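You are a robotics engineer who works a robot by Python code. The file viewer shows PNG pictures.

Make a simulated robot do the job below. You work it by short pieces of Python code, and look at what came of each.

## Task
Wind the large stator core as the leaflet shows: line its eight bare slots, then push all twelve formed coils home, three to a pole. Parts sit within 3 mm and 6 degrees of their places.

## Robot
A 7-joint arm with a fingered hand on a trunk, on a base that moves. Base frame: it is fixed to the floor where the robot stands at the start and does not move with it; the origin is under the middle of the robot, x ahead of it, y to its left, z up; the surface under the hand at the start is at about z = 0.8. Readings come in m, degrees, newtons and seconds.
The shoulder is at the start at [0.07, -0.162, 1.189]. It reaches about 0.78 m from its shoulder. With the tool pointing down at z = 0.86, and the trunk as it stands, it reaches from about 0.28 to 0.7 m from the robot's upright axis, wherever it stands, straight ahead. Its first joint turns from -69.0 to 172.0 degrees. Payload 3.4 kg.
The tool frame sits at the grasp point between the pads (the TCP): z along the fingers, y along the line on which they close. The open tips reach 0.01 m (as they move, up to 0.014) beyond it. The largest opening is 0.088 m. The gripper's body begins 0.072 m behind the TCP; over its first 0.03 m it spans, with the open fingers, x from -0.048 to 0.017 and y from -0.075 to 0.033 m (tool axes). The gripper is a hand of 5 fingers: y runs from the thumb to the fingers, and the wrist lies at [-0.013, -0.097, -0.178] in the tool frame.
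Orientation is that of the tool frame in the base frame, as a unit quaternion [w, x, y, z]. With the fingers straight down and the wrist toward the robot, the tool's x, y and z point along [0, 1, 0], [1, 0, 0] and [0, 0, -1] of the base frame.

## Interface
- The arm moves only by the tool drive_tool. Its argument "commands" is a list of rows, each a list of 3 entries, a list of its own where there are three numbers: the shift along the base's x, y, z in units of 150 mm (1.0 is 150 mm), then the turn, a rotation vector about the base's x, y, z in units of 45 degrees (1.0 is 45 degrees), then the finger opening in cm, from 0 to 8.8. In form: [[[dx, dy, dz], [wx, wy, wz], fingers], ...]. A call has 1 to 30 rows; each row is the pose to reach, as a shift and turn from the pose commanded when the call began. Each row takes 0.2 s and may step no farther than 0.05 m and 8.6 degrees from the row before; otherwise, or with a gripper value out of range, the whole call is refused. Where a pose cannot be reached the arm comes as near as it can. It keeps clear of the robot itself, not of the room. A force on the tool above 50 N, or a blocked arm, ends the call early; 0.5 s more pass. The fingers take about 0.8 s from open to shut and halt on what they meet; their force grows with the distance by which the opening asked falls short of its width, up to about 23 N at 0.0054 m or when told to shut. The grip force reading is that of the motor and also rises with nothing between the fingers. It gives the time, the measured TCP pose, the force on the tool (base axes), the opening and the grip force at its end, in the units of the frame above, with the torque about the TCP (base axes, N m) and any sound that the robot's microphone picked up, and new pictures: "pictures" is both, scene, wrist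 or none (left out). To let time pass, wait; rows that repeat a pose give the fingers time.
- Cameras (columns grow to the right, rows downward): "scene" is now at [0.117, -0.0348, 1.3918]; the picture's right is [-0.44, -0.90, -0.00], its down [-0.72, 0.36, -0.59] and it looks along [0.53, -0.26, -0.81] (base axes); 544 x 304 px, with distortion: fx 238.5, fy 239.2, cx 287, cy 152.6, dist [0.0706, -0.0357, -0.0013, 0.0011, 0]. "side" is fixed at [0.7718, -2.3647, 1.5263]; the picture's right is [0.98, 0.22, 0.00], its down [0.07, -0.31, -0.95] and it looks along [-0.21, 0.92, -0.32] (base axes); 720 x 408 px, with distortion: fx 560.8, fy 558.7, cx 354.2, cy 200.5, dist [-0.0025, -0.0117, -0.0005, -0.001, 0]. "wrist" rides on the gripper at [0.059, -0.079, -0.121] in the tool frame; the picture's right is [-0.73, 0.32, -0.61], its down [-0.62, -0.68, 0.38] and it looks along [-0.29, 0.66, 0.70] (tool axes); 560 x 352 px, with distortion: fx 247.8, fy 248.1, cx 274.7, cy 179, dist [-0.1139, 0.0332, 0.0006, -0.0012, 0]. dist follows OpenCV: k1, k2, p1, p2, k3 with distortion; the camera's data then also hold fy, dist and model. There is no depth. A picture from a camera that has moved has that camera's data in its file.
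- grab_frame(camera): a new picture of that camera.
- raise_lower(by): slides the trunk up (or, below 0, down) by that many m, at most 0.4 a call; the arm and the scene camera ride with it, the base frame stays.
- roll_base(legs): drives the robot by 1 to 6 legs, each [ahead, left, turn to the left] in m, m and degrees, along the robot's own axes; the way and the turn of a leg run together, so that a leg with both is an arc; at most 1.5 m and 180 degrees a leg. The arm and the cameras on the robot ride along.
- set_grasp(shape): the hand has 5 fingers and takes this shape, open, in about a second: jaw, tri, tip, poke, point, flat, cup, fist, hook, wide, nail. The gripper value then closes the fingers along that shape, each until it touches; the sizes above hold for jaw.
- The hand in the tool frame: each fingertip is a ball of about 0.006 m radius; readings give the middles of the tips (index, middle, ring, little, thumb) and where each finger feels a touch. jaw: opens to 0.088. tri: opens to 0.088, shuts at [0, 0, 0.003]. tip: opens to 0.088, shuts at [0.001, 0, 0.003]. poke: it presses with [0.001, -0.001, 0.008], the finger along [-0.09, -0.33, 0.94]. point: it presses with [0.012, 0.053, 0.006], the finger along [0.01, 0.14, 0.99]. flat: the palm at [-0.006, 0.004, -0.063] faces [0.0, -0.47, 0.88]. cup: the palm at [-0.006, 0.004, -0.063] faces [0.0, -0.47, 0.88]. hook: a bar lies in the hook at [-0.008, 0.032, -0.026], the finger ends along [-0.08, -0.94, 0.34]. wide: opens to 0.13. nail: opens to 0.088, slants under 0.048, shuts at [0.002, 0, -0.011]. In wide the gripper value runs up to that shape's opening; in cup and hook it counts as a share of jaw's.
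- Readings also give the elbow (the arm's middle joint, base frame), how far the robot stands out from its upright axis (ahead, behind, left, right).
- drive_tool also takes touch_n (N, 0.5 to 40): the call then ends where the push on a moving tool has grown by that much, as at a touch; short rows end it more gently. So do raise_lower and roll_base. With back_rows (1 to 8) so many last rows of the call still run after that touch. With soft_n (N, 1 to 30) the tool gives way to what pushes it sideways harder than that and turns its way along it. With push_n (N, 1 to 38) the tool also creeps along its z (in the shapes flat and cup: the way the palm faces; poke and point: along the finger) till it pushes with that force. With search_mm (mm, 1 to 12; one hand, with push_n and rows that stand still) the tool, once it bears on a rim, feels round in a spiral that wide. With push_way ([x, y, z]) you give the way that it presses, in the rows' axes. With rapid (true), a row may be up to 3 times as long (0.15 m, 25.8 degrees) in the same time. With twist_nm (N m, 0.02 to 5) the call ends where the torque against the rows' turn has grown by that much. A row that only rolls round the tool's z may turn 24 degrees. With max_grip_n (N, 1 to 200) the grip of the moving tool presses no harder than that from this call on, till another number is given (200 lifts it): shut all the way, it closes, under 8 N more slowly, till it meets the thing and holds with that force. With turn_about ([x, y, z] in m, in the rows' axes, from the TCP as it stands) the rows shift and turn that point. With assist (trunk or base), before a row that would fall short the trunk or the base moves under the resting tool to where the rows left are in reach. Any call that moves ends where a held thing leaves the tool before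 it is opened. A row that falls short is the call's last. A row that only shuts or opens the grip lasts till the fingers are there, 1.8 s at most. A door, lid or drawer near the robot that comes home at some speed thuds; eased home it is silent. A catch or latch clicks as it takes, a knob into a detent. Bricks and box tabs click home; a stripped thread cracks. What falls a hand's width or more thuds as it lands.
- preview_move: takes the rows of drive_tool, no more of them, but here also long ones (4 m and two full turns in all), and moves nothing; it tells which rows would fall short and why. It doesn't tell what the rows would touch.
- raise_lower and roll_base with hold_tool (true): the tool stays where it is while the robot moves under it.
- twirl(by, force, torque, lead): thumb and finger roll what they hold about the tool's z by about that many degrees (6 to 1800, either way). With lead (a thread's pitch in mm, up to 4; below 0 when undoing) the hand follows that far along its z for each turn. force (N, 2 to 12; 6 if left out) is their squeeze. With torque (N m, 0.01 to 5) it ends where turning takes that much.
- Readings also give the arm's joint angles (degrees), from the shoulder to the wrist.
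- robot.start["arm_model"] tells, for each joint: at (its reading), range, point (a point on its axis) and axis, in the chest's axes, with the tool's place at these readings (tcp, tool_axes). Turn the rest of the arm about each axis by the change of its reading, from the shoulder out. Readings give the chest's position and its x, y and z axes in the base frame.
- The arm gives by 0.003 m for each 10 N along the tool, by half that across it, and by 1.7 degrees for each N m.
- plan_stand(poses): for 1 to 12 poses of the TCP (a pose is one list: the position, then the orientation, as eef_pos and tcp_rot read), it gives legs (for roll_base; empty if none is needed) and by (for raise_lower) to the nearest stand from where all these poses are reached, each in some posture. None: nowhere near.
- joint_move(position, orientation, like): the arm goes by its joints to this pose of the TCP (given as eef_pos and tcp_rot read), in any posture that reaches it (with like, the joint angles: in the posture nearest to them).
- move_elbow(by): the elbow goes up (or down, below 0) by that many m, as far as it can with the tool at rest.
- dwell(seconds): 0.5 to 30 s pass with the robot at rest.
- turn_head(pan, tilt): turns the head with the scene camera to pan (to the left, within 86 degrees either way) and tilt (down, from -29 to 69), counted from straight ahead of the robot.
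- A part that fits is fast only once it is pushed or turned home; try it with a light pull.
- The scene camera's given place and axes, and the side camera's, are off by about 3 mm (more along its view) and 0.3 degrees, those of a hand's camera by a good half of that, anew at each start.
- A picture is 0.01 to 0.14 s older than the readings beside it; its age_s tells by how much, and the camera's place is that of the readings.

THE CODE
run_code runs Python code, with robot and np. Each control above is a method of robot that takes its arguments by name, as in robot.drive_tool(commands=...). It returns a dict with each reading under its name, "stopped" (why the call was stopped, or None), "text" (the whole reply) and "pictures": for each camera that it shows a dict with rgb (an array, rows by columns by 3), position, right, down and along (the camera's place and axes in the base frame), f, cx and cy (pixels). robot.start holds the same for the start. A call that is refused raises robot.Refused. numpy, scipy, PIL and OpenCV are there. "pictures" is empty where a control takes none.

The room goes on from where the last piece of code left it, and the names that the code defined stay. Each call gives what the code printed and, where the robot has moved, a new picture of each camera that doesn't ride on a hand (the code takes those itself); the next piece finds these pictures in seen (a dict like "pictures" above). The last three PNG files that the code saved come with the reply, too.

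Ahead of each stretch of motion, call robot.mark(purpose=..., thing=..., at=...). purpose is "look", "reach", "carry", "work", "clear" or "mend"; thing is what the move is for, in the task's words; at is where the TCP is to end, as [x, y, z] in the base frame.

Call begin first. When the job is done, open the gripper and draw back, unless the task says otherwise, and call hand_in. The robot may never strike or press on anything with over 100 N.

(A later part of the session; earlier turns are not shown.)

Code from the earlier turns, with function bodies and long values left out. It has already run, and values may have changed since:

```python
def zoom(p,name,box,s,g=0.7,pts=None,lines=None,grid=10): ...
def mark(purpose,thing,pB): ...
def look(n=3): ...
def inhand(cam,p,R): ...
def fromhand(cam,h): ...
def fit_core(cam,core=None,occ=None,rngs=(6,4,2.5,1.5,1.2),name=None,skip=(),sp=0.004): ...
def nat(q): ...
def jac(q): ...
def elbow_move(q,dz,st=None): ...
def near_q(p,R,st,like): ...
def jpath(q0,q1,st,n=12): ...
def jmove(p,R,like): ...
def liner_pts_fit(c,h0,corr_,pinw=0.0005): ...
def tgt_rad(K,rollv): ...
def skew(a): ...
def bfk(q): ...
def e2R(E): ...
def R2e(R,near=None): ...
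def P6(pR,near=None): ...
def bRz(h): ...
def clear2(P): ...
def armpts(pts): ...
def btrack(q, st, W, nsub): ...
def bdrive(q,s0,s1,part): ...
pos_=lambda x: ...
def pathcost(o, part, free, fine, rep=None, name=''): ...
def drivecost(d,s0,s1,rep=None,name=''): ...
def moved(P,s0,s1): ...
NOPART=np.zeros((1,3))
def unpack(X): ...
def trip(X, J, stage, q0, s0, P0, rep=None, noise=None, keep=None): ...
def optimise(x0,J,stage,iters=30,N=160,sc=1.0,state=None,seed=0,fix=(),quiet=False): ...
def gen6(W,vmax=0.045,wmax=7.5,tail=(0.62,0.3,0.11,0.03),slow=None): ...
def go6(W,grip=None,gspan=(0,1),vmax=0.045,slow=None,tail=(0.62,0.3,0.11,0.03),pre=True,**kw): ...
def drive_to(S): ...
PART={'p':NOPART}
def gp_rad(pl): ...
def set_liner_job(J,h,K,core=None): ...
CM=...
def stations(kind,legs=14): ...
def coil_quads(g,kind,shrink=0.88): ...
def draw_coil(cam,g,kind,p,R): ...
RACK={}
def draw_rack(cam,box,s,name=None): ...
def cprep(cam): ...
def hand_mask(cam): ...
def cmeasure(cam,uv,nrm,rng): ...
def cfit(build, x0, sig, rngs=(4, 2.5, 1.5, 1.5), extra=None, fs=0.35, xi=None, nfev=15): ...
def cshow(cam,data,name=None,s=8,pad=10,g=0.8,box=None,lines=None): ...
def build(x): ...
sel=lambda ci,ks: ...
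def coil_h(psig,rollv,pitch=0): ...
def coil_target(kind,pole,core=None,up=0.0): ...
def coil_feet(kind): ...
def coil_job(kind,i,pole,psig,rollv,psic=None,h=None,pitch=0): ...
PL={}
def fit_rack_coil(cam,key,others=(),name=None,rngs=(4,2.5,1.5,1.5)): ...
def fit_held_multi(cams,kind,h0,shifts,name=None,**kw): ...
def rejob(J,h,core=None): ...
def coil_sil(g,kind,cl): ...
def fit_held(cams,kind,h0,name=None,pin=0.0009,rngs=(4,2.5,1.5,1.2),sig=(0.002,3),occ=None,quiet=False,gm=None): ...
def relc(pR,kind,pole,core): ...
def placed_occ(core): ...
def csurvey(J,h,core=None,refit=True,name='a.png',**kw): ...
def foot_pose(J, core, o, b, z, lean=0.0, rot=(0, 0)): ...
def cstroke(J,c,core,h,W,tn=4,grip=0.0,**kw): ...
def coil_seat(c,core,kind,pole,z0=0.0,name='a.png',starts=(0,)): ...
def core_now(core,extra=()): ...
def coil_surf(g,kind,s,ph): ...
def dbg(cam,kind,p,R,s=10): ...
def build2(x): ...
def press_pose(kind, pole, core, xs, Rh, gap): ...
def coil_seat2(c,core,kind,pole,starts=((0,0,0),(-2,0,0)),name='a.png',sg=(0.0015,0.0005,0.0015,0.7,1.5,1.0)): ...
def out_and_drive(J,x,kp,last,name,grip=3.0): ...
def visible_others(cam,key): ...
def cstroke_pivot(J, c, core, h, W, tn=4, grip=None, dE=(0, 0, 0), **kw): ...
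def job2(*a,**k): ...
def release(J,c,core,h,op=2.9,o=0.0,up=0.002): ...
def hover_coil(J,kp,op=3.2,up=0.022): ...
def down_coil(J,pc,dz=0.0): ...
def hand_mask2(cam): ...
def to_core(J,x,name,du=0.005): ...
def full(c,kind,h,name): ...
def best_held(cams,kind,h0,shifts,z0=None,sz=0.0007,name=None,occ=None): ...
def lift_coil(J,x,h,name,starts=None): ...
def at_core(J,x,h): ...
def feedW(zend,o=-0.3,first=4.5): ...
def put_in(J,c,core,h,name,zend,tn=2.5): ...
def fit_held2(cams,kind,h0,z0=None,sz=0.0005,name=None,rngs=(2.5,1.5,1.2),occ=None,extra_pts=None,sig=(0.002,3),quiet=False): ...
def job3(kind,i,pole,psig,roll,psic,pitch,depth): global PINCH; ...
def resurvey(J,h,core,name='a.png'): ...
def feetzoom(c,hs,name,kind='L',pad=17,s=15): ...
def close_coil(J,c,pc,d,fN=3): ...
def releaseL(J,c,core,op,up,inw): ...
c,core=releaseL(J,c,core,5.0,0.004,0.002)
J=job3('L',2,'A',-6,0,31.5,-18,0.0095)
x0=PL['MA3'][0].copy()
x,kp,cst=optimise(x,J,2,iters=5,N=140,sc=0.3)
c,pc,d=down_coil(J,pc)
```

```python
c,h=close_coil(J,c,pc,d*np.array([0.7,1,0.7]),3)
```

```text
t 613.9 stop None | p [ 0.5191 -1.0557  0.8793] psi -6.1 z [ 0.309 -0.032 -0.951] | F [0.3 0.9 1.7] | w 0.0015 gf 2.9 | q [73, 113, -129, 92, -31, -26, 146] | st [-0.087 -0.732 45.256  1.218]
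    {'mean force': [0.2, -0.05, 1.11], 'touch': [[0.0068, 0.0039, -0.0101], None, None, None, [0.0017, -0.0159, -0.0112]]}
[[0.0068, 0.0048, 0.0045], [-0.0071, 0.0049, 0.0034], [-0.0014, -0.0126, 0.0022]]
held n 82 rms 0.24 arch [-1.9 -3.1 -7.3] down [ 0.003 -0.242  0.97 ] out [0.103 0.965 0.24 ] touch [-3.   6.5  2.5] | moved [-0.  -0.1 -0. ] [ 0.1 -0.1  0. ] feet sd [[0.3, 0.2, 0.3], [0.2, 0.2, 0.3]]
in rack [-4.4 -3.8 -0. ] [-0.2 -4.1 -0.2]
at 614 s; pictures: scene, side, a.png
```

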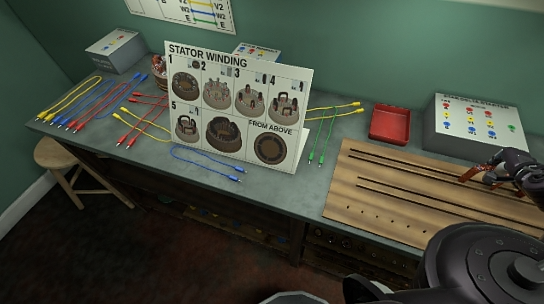

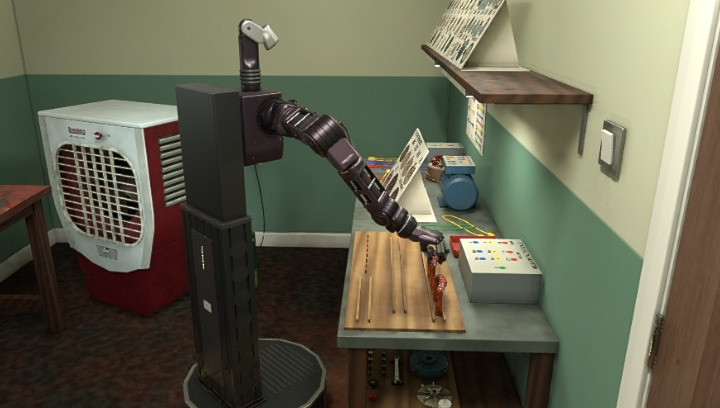

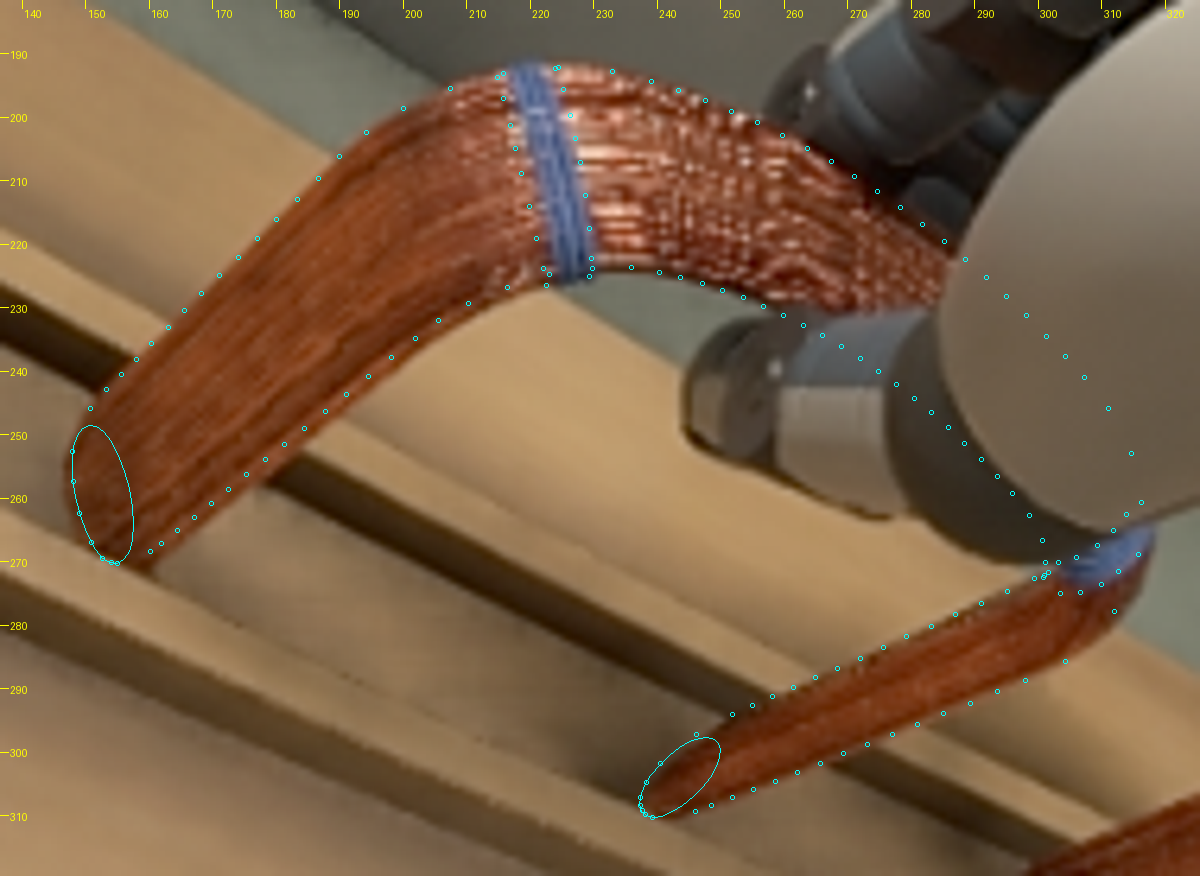

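```python
x,c,h=lift_coil(J,x,h,'large coil 3',[(0,0,0),(0,0,0,0,3,0),(0,0,-1,0,6,0),(0,0,-1,0,9,0),(0,0,0,0,-4,0),(-1,0,0,0,6,3),(0,0,0,3,6,0),(0,0,0,-3,6,0),(0,0,0,0,-9,0),(0,0,0,0,13,0)])
```

```text
model {'n': 13, 'm': 11, 'step': 8, 'ac': np.float64(0.144), 'hc': np.float64(0.105), 'err': np.float64(0.0), 'q': [54, 136, -93, 131, -31, 2, 132]}
preview: every row is in reach
t 616.7 stop None | p [ 0.3978 -0.8652  1.0248] psi 32.2 z [ 0.099  0.242 -0.965] | F [-1.2 -0.6 -1.2] | w 0.002 gf 3.0 | q [52, 136, -92, 131, -26, 2, 128] | st [-0.087 -0.732 45.256  1.217]
    {'touch': [[0.0071, 0.0031, -0.0081], None, None, None, [0.0014, -0.0139, -0.0126]]}
[[0.0068, 0.0048, 0.0045], [-0.0071, 0.0049, 0.0034], [-0.0014, -0.0126, 0.0022]]
held n 84 rms 0.23 arch [-0.8 -3.9 -8.8] down [-0.034 -0.391  0.92 ] out [0.17  0.904 0.391] touch [-1.1  5.2  1. ] | moved [ 0.1 -0.1 -0.1] [-0.  -0.   0.1] feet sd [[0.4, 0.2, 0.3], [0.2, 0.2, 0.3]]
rot vs plan [-1.2  5.3  3.9] Tp [  0.721   0.061   0.945  27.636   1.936 -23.051]
at 617 s; pictures: scene, side, a.png
```

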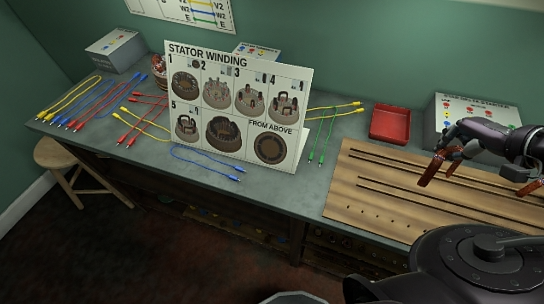

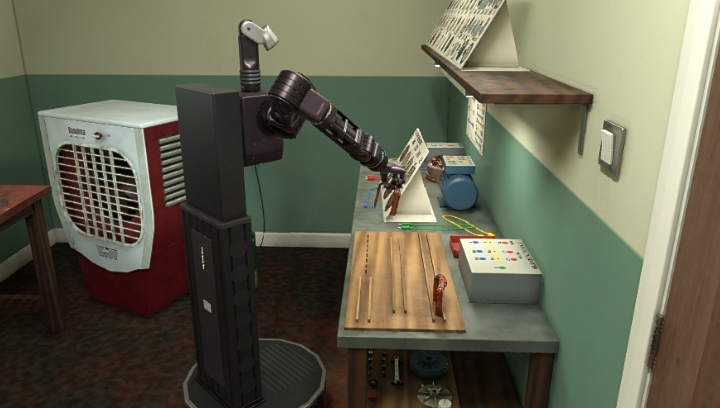

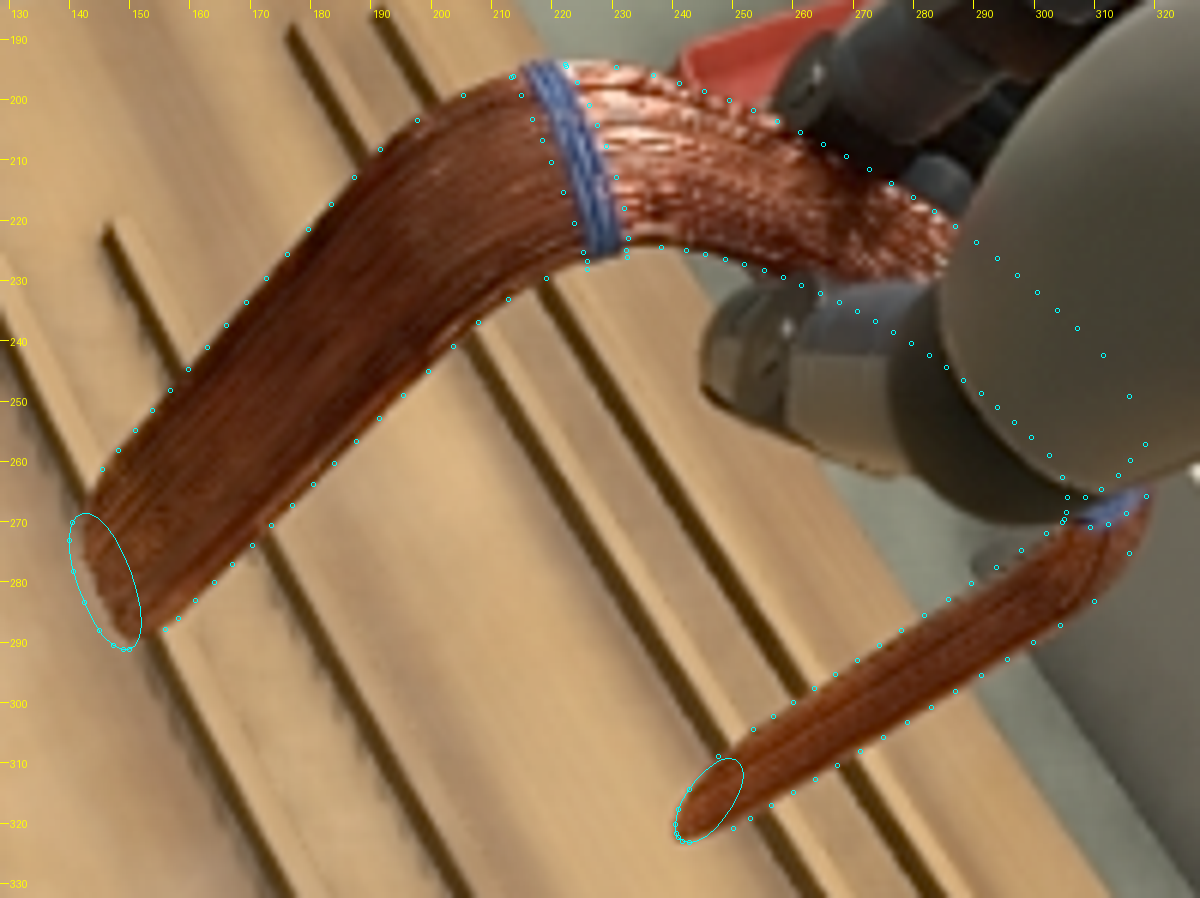

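```python
x=to_core(J,x,'large coil 3'); x,kp,c,h=at_core(J,x,h)
```

```text
drive clr 0.039 umax -0.038 tin 0.121
t 621.8 stop None | p [0.4229 0.0406 1.0254] psi 26.9 z [ 0.12   0.235 -0.965] | F [ 0.8 -0.7 -0.9] | w 0.0019 gf 3.1 | q [52, 136, -92, 131, -26, 2, 128] | st [-0.049  0.217 39.949  1.216]
    {'touch': [[0.0069, 0.0038, -0.0084], None, None, None, [0.0011, -0.0147, -0.0128]]}
landed off [-0.011 -0.005  0.353]
held n 84 rms 0.25 arch [-0.4 -3.7 -9.8] down [-0.062 -0.375  0.925] out [0.164 0.91  0.38 ] touch [-1.2  4.7  0.4] | moved [ 0. -0. -0.] [-0. -0. -0.] feet sd [[0.2, 0.1, 0.2], [0.2, 0.1, 0.3]]
Tp [  0.721   0.061   0.944  27.977   3.53  -22.097]
cost 15.0
approach  rows 9 m 12 fine 17 rate 14 ac 0.062 hc 0.033/0.021 err 0.0018 q [34, 70, -56, 42, -17, 23, 102]
{'V1': [0.62, -0.029, 0.975, -53.293, -4.644, -18.828], 'C1': [0.41, -0.293, 0.943, -28.91, -9.748, 9.743], 'S1': [-0.084, -0.755, 45.244], 'C2': [0.483, -0.135, 1.026, 33.992, 8.693, -12.706], 'S2': [-0.043, 0.222, 39.595], 'V2': [0.549, 0.051, 1.067, 38.968, 3.576, -19.102]}
[[  0.423   0.041   1.025  28.823   8.745 -12.606]
 [  0.549   0.051   1.067  38.968   3.576 -19.102]
 [  0.721   0.061   0.964  27.977   3.53  -22.097]
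 [  0.721   0.061   0.944  27.977   3.53  -22.097]
 [  0.721   0.061   0.884  27.977   3.53  -22.097]]
at 622 s; pictures: scene, side, a.png
```

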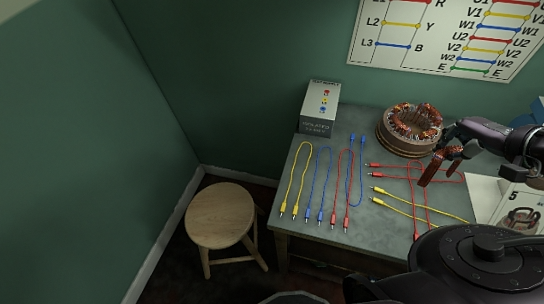

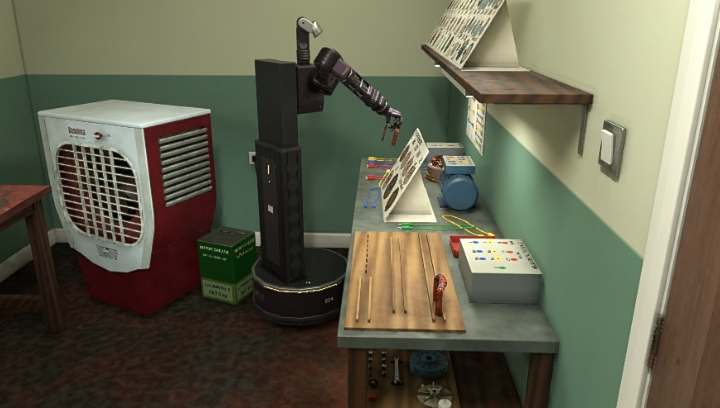

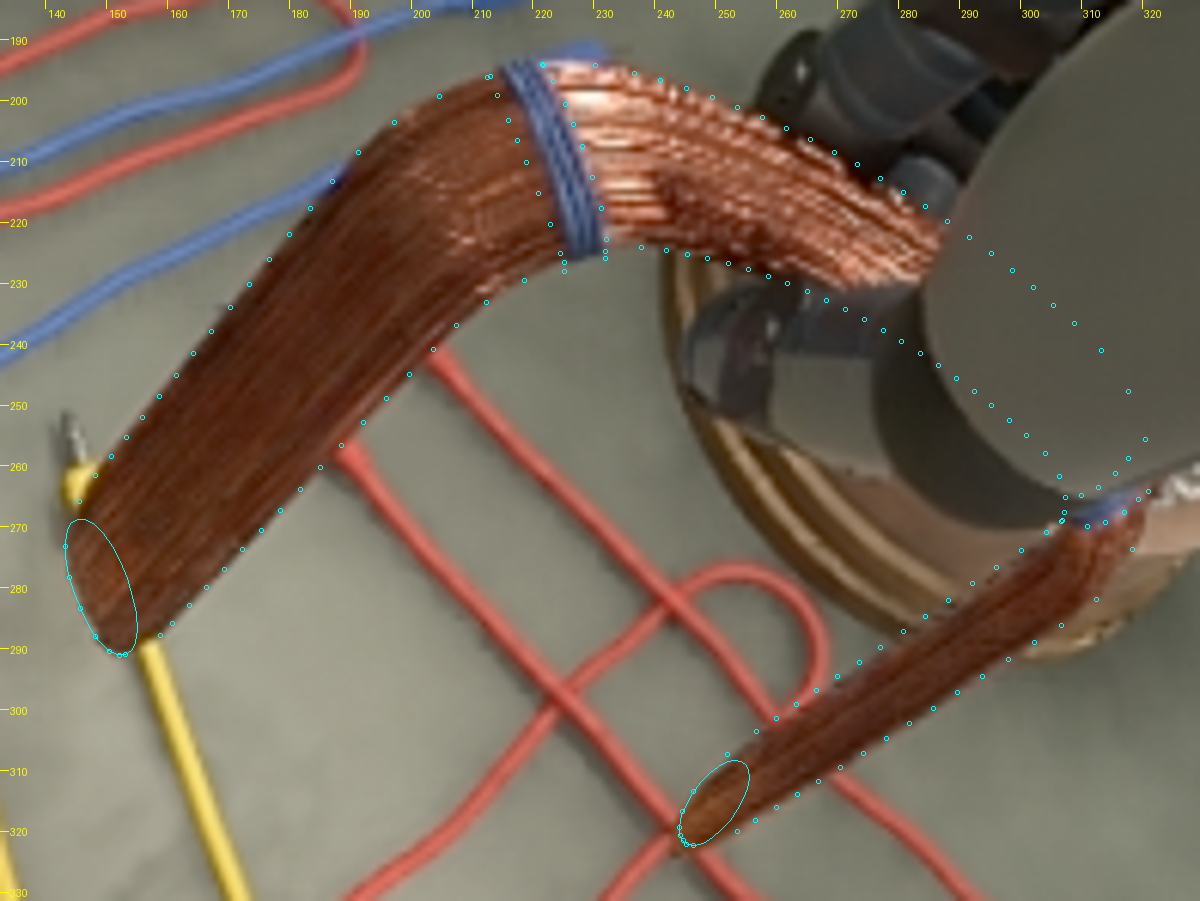

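```python
Z0=-0.0093
go6(kp['approach'][:-1]); c=look(8); h=best_held([c],'L',h,[(0,0,0),(0,0,0,2,0,0),(0,0,0,-2,0,0),(0,0,0,0,2,0),(0,0,0,2,2,0),(0,0,0,0,4,0),(0,0,0,4,2,0)],Z0,0.0007); c,core,h=csurvey(J,h,core,False,'a.png'); feetzoom(c,[h],'b.png',pad=19,s=13)
```

```text
model {'n': 12, 'm': 12, 'step': 11, 'ac': np.float64(0.061), 'hc': np.float64(0.024), 'err': np.float64(0.0), 'q': [43, 80, -65, 54, -25, 19, 117]}
preview: every row is in reach
t 625.2 stop None | p [0.7213 0.0609 0.9435] psi 26.5 z [ 0.304  0.226 -0.926] | F [-0.3  0.2 -1.8] | w 0.002 gf 3.4 | q [38, 81, -60, 56, -29, 18, 121] | st [-0.046  0.218 39.953  1.216]
    {'touch': [[0.0068, 0.0038, -0.0066], None, None, None, [0.0009, -0.0132, -0.0127]]}
held n 95 rms 0.27 arch [-0.5 -3.7 -9.6] down [-0.033 -0.414  0.91 ] out [0.158 0.896 0.414] touch [-0.2  4.4 -0.2] | moved [0. 0. 0.] [ 0.  -0.   0.1] feet sd [[0.2, 0.1, 0.2], [0.2, 0.1, 0.3]]
core n 63 rms 0.18 [0.6652 0.0174 0.862 ] yaw 37.58 [0.0013 0.0005]
feet (out,aside,over core top) mm [[-2.7, 3.3, 15.2], [-3.3, 3.4, 12.5]] rot [ 2.   2.1 -0.4]
at 625 s; pictures: scene, side, a.png, b.png
```

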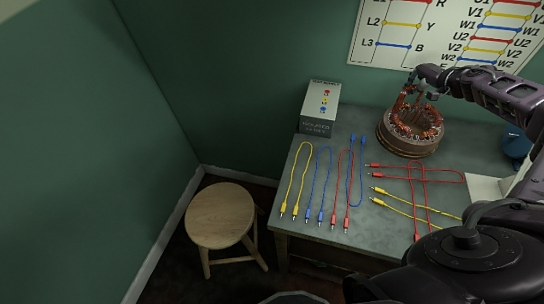

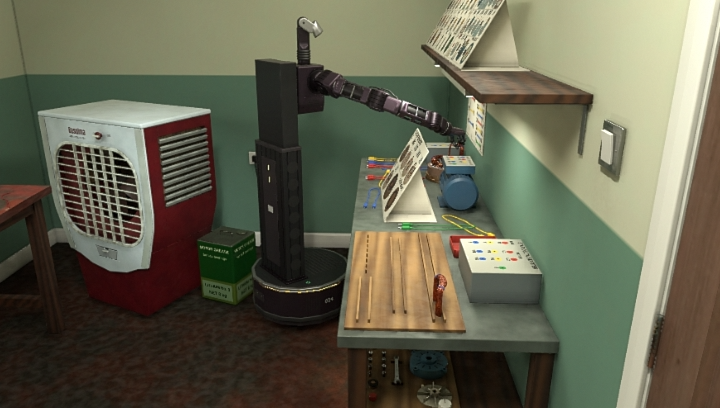

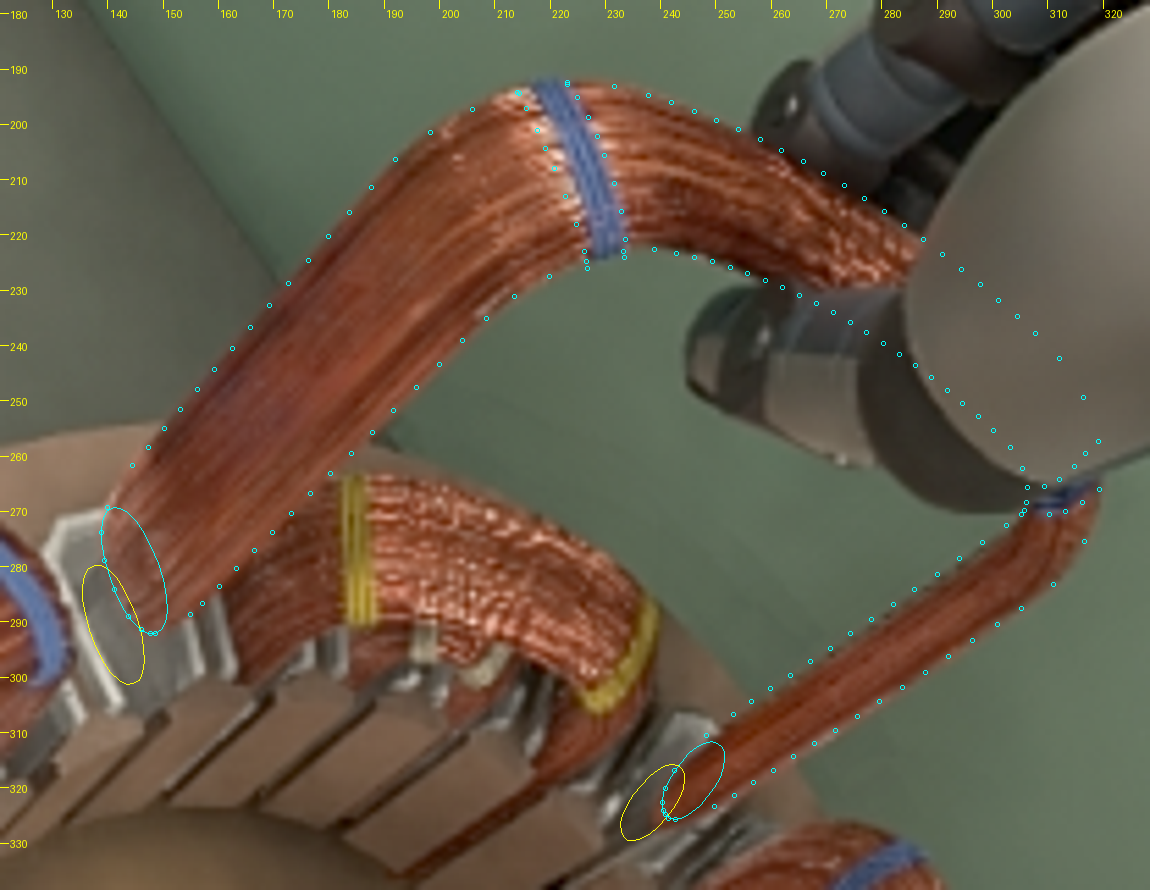

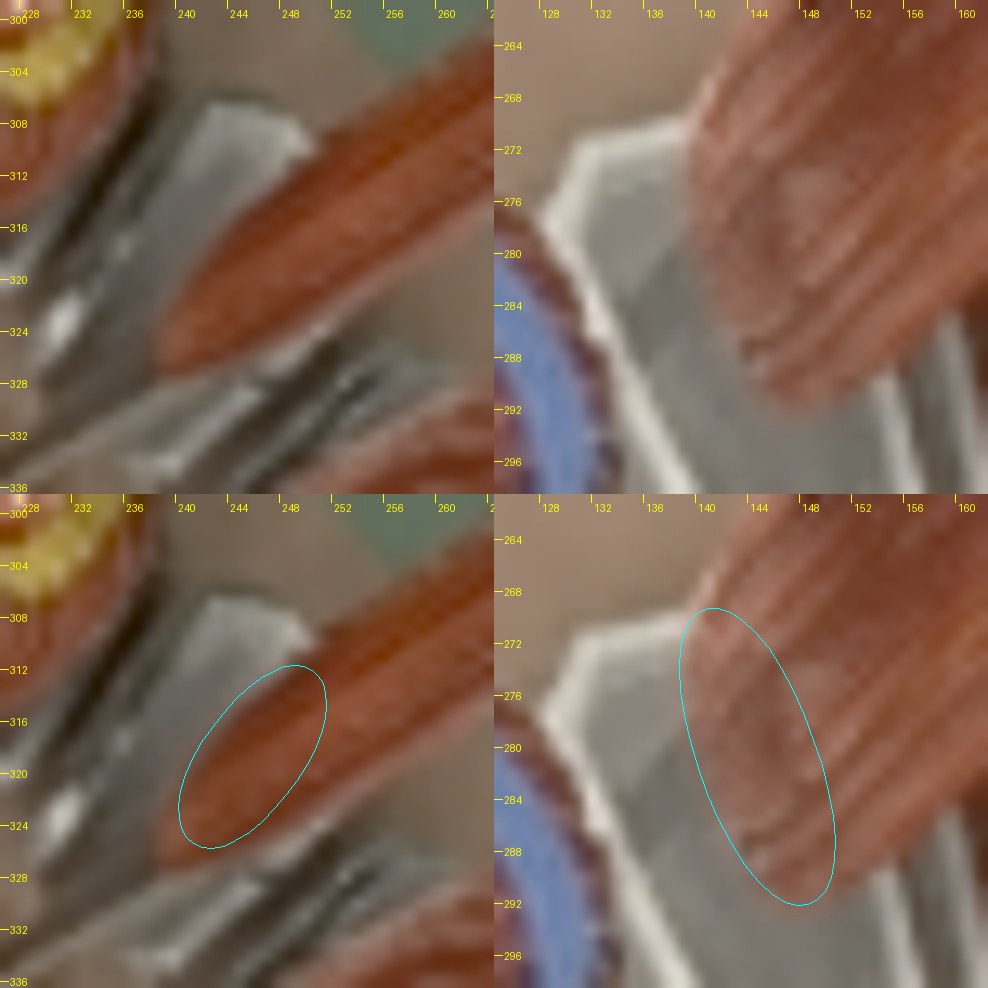

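```python
EP=[(-4.,(-0.8,0.6),4.9,0.4),(4.,(-1,0),-139.2,0.4),(4.,(0,1),292.2,0.4)]
h=fit_held2([c],'L',h,Z0,0.0008,None,extra_pts=EP,rngs=(3,2,1.5,1.2)); Z0=h[0][2]; E,a=relc(fromhand(c,h),'L','A',core)
r=cstroke(J,c,core,h,[(-1,1,11.5,a[1]*0.7),(-0.2,0,8.5,1.2),(-0.2,0,6.4,1.0),(-0.2,0,6.4,1.0)],tn=2.5)
c=look(10); c['mask']=hand_mask(c); p_,R_=fromhand(c,h); core=fit_core(c,core,np.concatenate([coil_quads(CM,'L',1.35)@R_.T+p_]+placed_occ(core))); relc((p_,R_),'L','A',core)
h6=fit_held2([c],'L',h,Z0,0.0005,'a.png'); relc(fromhand(c,h6),'L','A',core)
feetzoom(c,[h,inhand(c,*coil_target('L','A',core,0.0455+0.0033))],'b.png',pad=19,s=13)
```

```text
held n 86 rms 0.26 arch [-1.  -3.5 -8.5] down [-0.031 -0.429  0.903] out [0.135 0.893 0.429] touch [-1.   5.   0.7] | moved [-0.5  0.3  1.1] [ 0.3  0.9 -1.3] feet sd [[0.2, 0.1, 0.2], [0.2, 0.1, 0.2]]
feet (out,aside,over core top) mm [[-2.4, 3.4, 14.6], [-4.8, 3.5, 11.7]] rot [ 2.2  3.1 -1.7]
t 626.2 stop None | p [0.7222 0.0627 0.9387] psi 29.0 z [ 0.342  0.226 -0.912] | F [ 0.1 -0.3 -1.5] | w 0.002 gf 3.0 | q [32, 80, -53, 56, -21, 18, 109] | st [-0.046  0.218 39.953  1.216]
    {'touch': [[0.0066, 0.0039, -0.0074], None, None, None, [0.0007, -0.0146, -0.0126]]}
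core n 58 rms 0.16 [0.6655 0.0179 0.8623] yaw 37.51 [0.0008 0.0009]
feet (out,aside,over core top) mm [[-0.0, 0.9, 7.4], [0.0, 0.9, 7.2]] rot [0.1 1.2 0. ]
held n 91 rms 0.27 arch [-1.  -3.5 -8.5] down [-0.027 -0.432  0.902] out [0.135 0.892 0.431] touch [-1.7  4.9  0.7] | moved [-0. -0. -0.] [0.2 0.2 0. ] feet sd [[0.3, 0.1, 0.2], [0.2, 0.1, 0.2]]
feet (out,aside,over core top) mm [[-0.3, 1.2, 7.6], [-0.2, 1.2, 7.2]] rot [0.3 1.4 0. ]
at 626 s; pictures: scene, side, a.png, b.png
```

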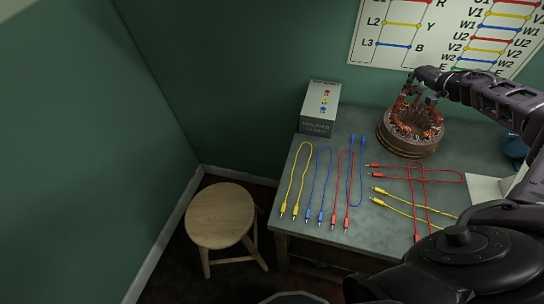

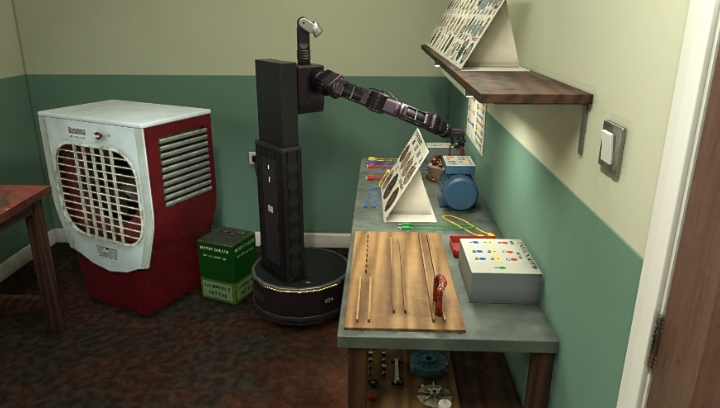

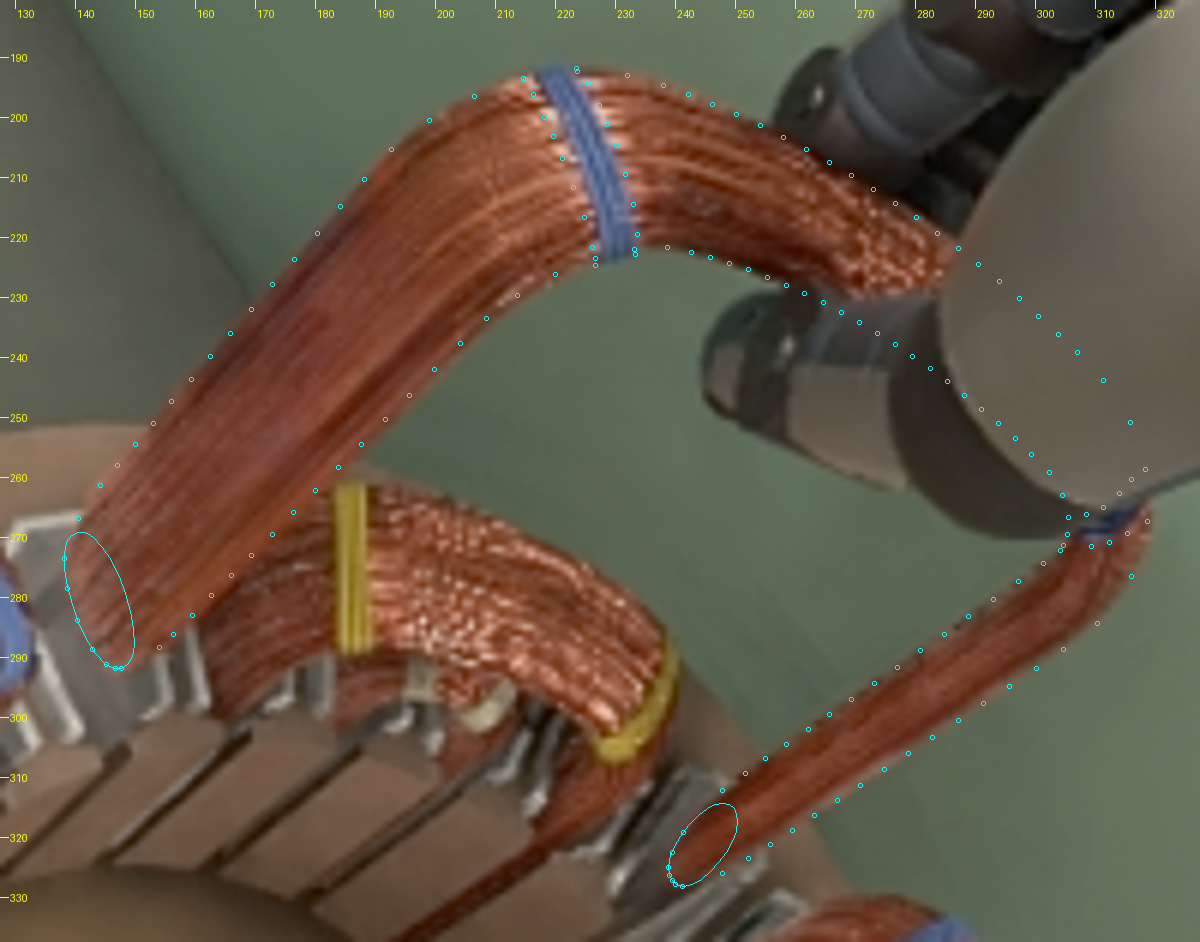

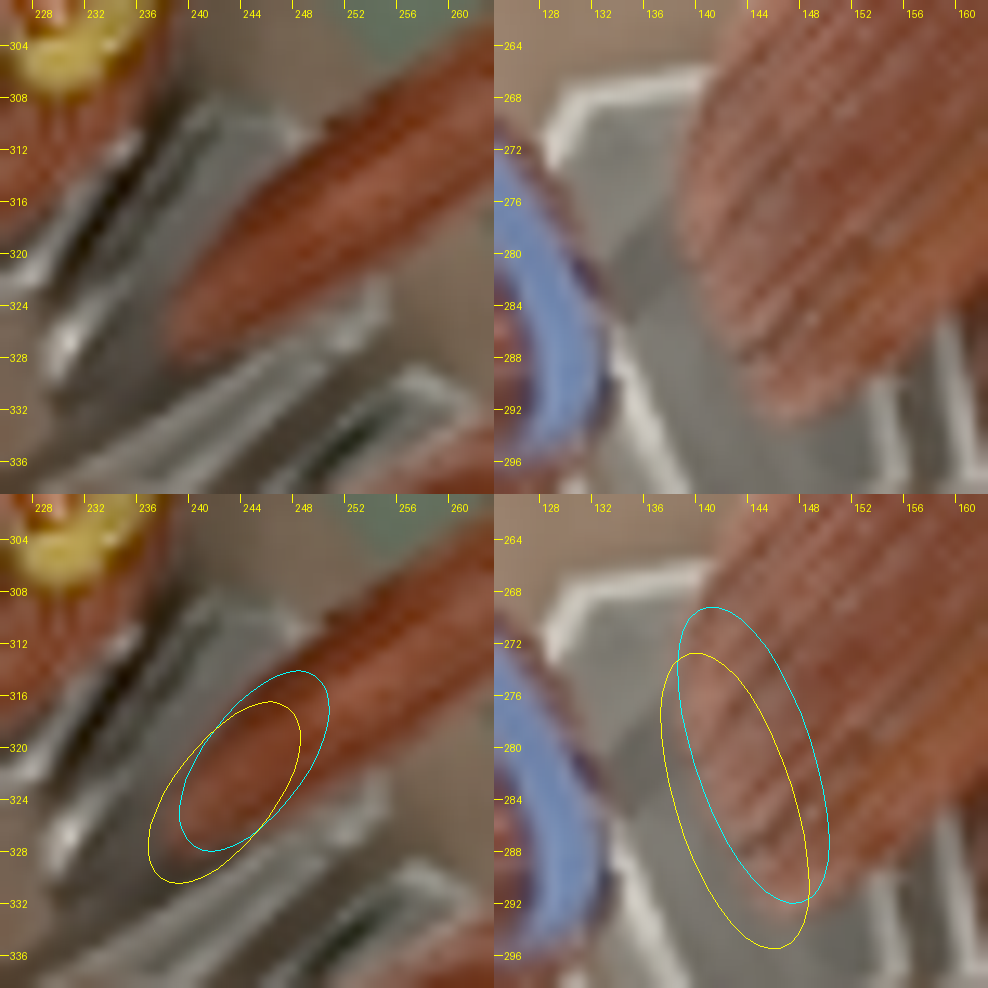

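```python
h=h6; mark('work','large coil 3',J['Tq'][:3]+[0,0,0.018])
W=[(o,b,z,float(np.interp(-z,[0,20],[1.1,0.2]))) for o,b,z,t in feedW(-27.5,-0.1,5.2)]
r=cstroke(J,c,core,h,W,tn=2.5)
c,core,h=csurvey(J,h,core,False,'a.png')
```

```text
t 628.7 stop None | p [0.7201 0.0615 0.9025] psi 29.3 z [ 0.361  0.237 -0.902] | F [ 0.3  0.7 -0.5] | w 0.002 gf 3.1 | q [27, 75, -50, 50, -7, 19, 93] | st [-0.046  0.218 39.953  1.216]
    {'touch': [[0.0076, 0.0039, -0.008], None, None, None, [0.001, -0.0136, -0.0126]]}
core n 70 rms 0.20 [0.665  0.0181 0.8607] yaw 37.58 [-0.0003  0.0016]
feet (out,aside,over core top) mm [[-0.8, 0.5, -27.7], [-0.5, 0.5, -27.9]] rot [ 0.1 -0.   0.2]
at 629 s; pictures: scene, side, a.png
```

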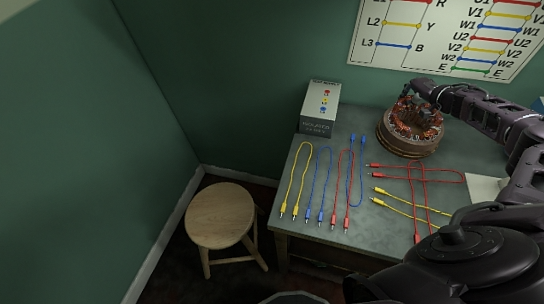

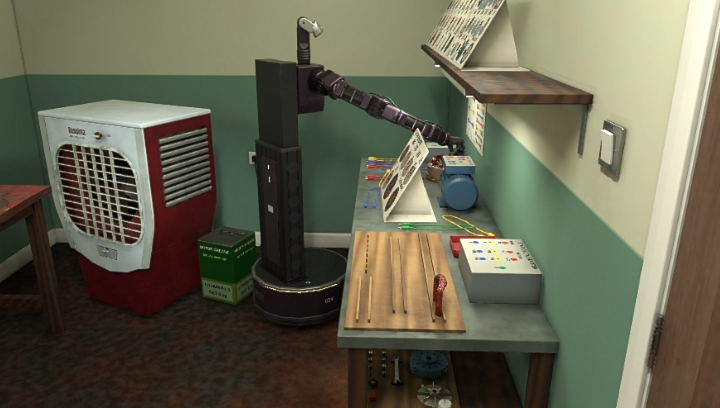

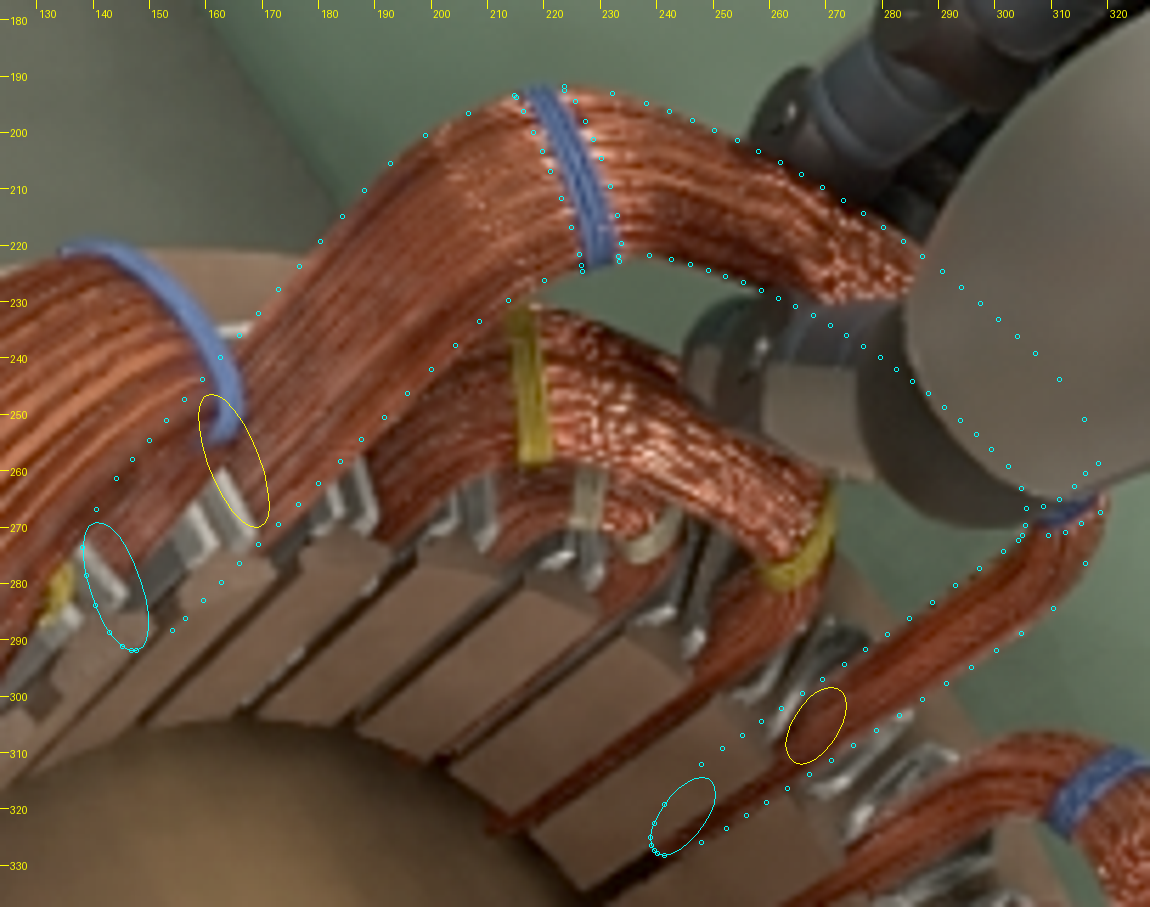

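```python
c,core=releaseL(J,c,core,4.9,0.0045,0.001); zoom(c,'b.png',(20,130,400,352),3)
```

```text
t 630.9 stop None | p [0.719  0.0603 0.9072] psi 29.0 z [ 0.363  0.235 -0.902] | F [0.  0.2 0.1] | w 0.0478 gf 0.0 | q [27, 76, -50, 52, -7, 19, 93] | st [-0.047  0.218 39.953  1.216]
None
core n 57 rms 0.19 [0.6644 0.0169 0.8611] yaw 37.59 [-0.0001  0.002 ]
coil L A off mm [-0.13 -0.11 -1.79] rot [0.1 1.5 0.9] n 39 rms 0.20 sd [0.52 0.29 0.4 ] [0.4 0.8 0.4]
tips [[35.9, 3.7, 25.5], [32.8, -9.7, 26.1], [-20.4, 5.6, -0.1]]
at 631 s; pictures: scene, side, a.png, b.png
```

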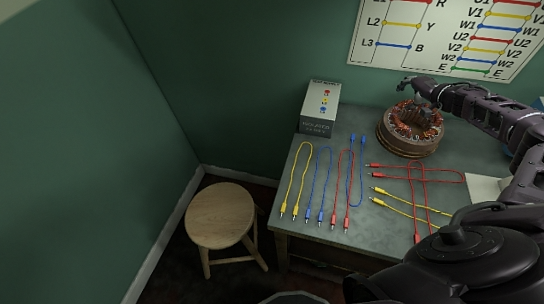

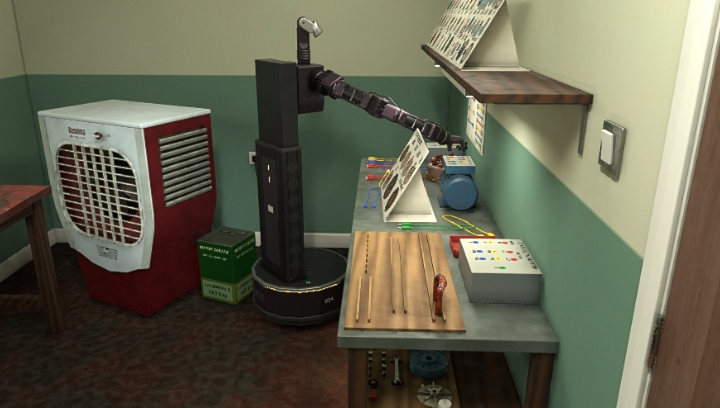

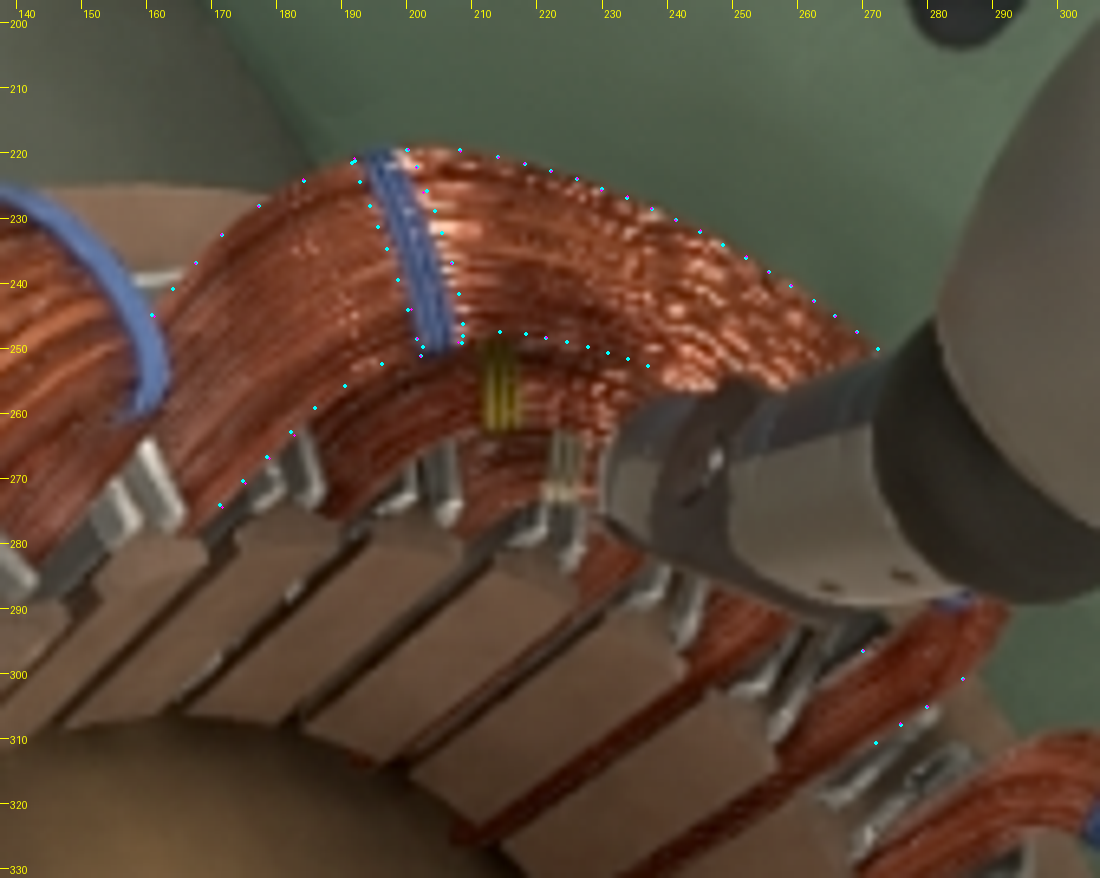

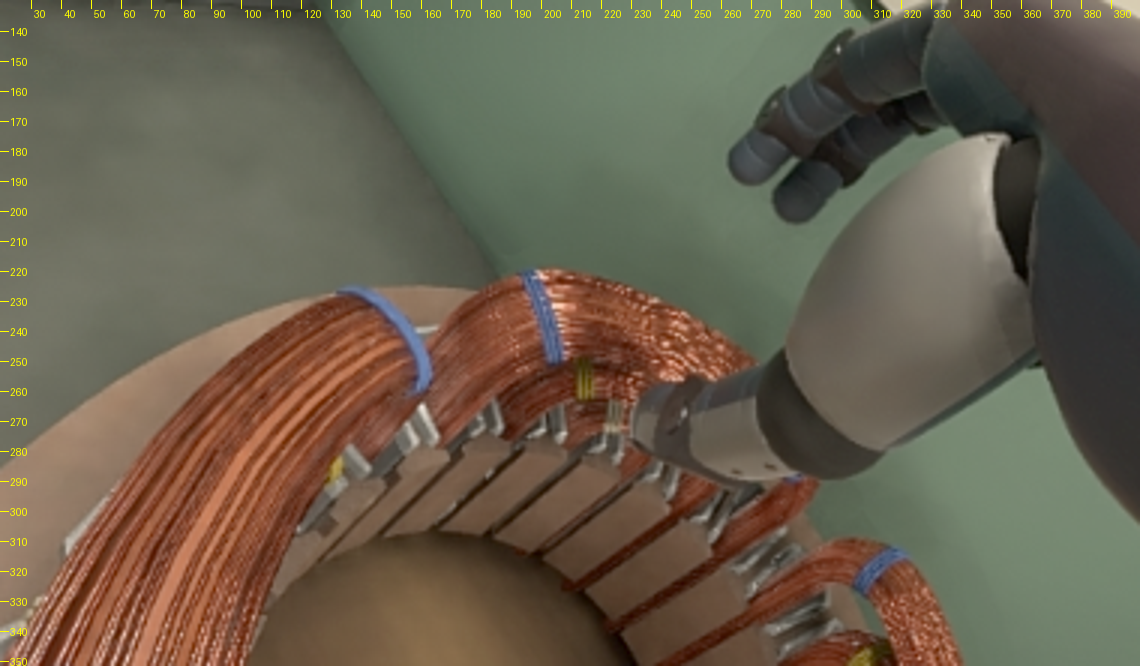

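```python
J=job3('L',3,'D',179,-13,36.5,9,0.0095); print(J['G'],J['Tp'])
best=None
for sd in (1,2):
    x0=PL['SD3'][0].copy(); x0[13]=-1.12; x0[14]=68; x0[:6]=[0.58,0.08,1.0,55,-3,-12]; x0[21:24]=[-0.045,0.14,58]; x0[15:21]=[0.43,-0.1,1.01,140,-12,5]; x0[24:30]=[0.55,0.03,1.02,70,-12,8]
    o=optimise(x0,J,0,iters=55,N=160,sc=0.8,seed=sd)
    if best is None or o[2]<best[2]: best=o
x,kp,cst=best; print(kp['out'].round(3)); print(kp['approach'].round(3))
```

```text
[  0.5219  -1.1954   0.8796 179.     -13.       9.    ] [  0.6124  -0.0224   0.9454  36.43   -13.       9.    ]
cost 92.3
out       rows 12 m 18 fine 0 rate 10 ac 0.047 hc 0.040/0.025 err 0.0011 q [16, 122, -77, 96, 2, 63, 27]
drive     to [-0.029 -1.172 75.768  1.216] clr 0.051 umax -0.029 tin 0.102
reach     rows 6 m 15 fine 20 rate 8 ac 0.050 hc 0.046/0.108 err 0.0004 q [20, 107, -95, 79, -11, 59, -6]
lift      rows 4 m 15 fine 0 rate 7 ac 0.045 hc 0.038/0.122 err 0.0003 q [18, 132, -89, 101, -3, 61, 11]
drive     to [-0.072  0.213 55.253  1.216] clr 0.045 umax -0.029 tin 0.088
approach  rows 16 m 13 fine 34 rate 7 ac 0.042 hc 0.034/0.088 err 0.0010 q [-14, 103, -65, 65, 36, 19, 77]
{'V1': [0.581, 0.111, 0.944, 66.006, -5.011, -20.901], 'C1': [0.454, -0.231, 0.994, 113.164, -9.89, -5.833], 'S1': [-0.029, -1.172, 75.768], 'C2': [0.508, -0.01, 1.015, 159.303, -11.79, 6.341], 'S2': [-0.072, 0.213, 55.253], 'V2': [0.538, 0.019, 1.075, 74.42, -12.286, 5.6]}
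cost 92.7
out       rows 11 m 24 fine 0 rate 9 ac 0.057 hc 0.045/0.025 err 0.0006 q [18, 119, -64, 102, 3, 57, 52]
drive     to [-0.028 -1.167 75.817  1.216] clr 0.055 umax -0.028 tin 0.102
reach     rows 8 m 15 fine 20 rate 10 ac 0.050 hc 0.053/0.108 err 0.0013 q [28, 108, -100, 79, -14, 60, -4]
lift      rows 5 m 14 fine 0 rate 7 ac 0.046 hc 0.042/0.121 err 0.0004 q [23, 133, -86, 103, -4, 60, 25]
drive     to [-0.062  0.225 54.493  1.216] clr 0.046 umax -0.028 tin 0.094
approach  rows 14 m 13 fine 34 rate 7 ac 0.043 hc 0.033/0.088 err 0.0007 q [-3, 103, -74, 67, 30, 18, 79]
{'V1': [0.577, 0.135, 0.954, 65.553, -1.477, -22.463], 'C1': [0.48, -0.138, 1.022, 101.492, -4.023, -13.865], 'S1': [-0.028, -1.167, 75.817], 'C2': [0.503, 0.016, 1.02, 149.699, -10.313, 3.42], 'S2': [-0.062, 0.225, 54.493], 'V2': [0.533, 0.066, 1.072, 84.413, -13.027, 4.056]}
[[  0.719   0.06    0.907  29.767   1.509 -25.553]
 [  0.719   0.06    0.942  29.767   1.509 -25.553]
 [  0.581   0.111   0.944  66.006  -5.011 -20.901]
 [  0.407  -0.012   0.994 113.164  -9.89   -5.833]]
[[  0.4     0.025   1.015 138.788 -11.79    6.341]
 [  0.538   0.019   1.075  74.42  -12.286   5.6  ]
 [  0.612  -0.022   0.965  36.43  -13.      9.   ]
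 [  0.612  -0.022   0.945  36.43  -13.      9.   ]
 [  0.612  -0.022   0.885  36.43  -13.      9.   ]]
at 631 s; pictures: none, as the robot has not moved
```

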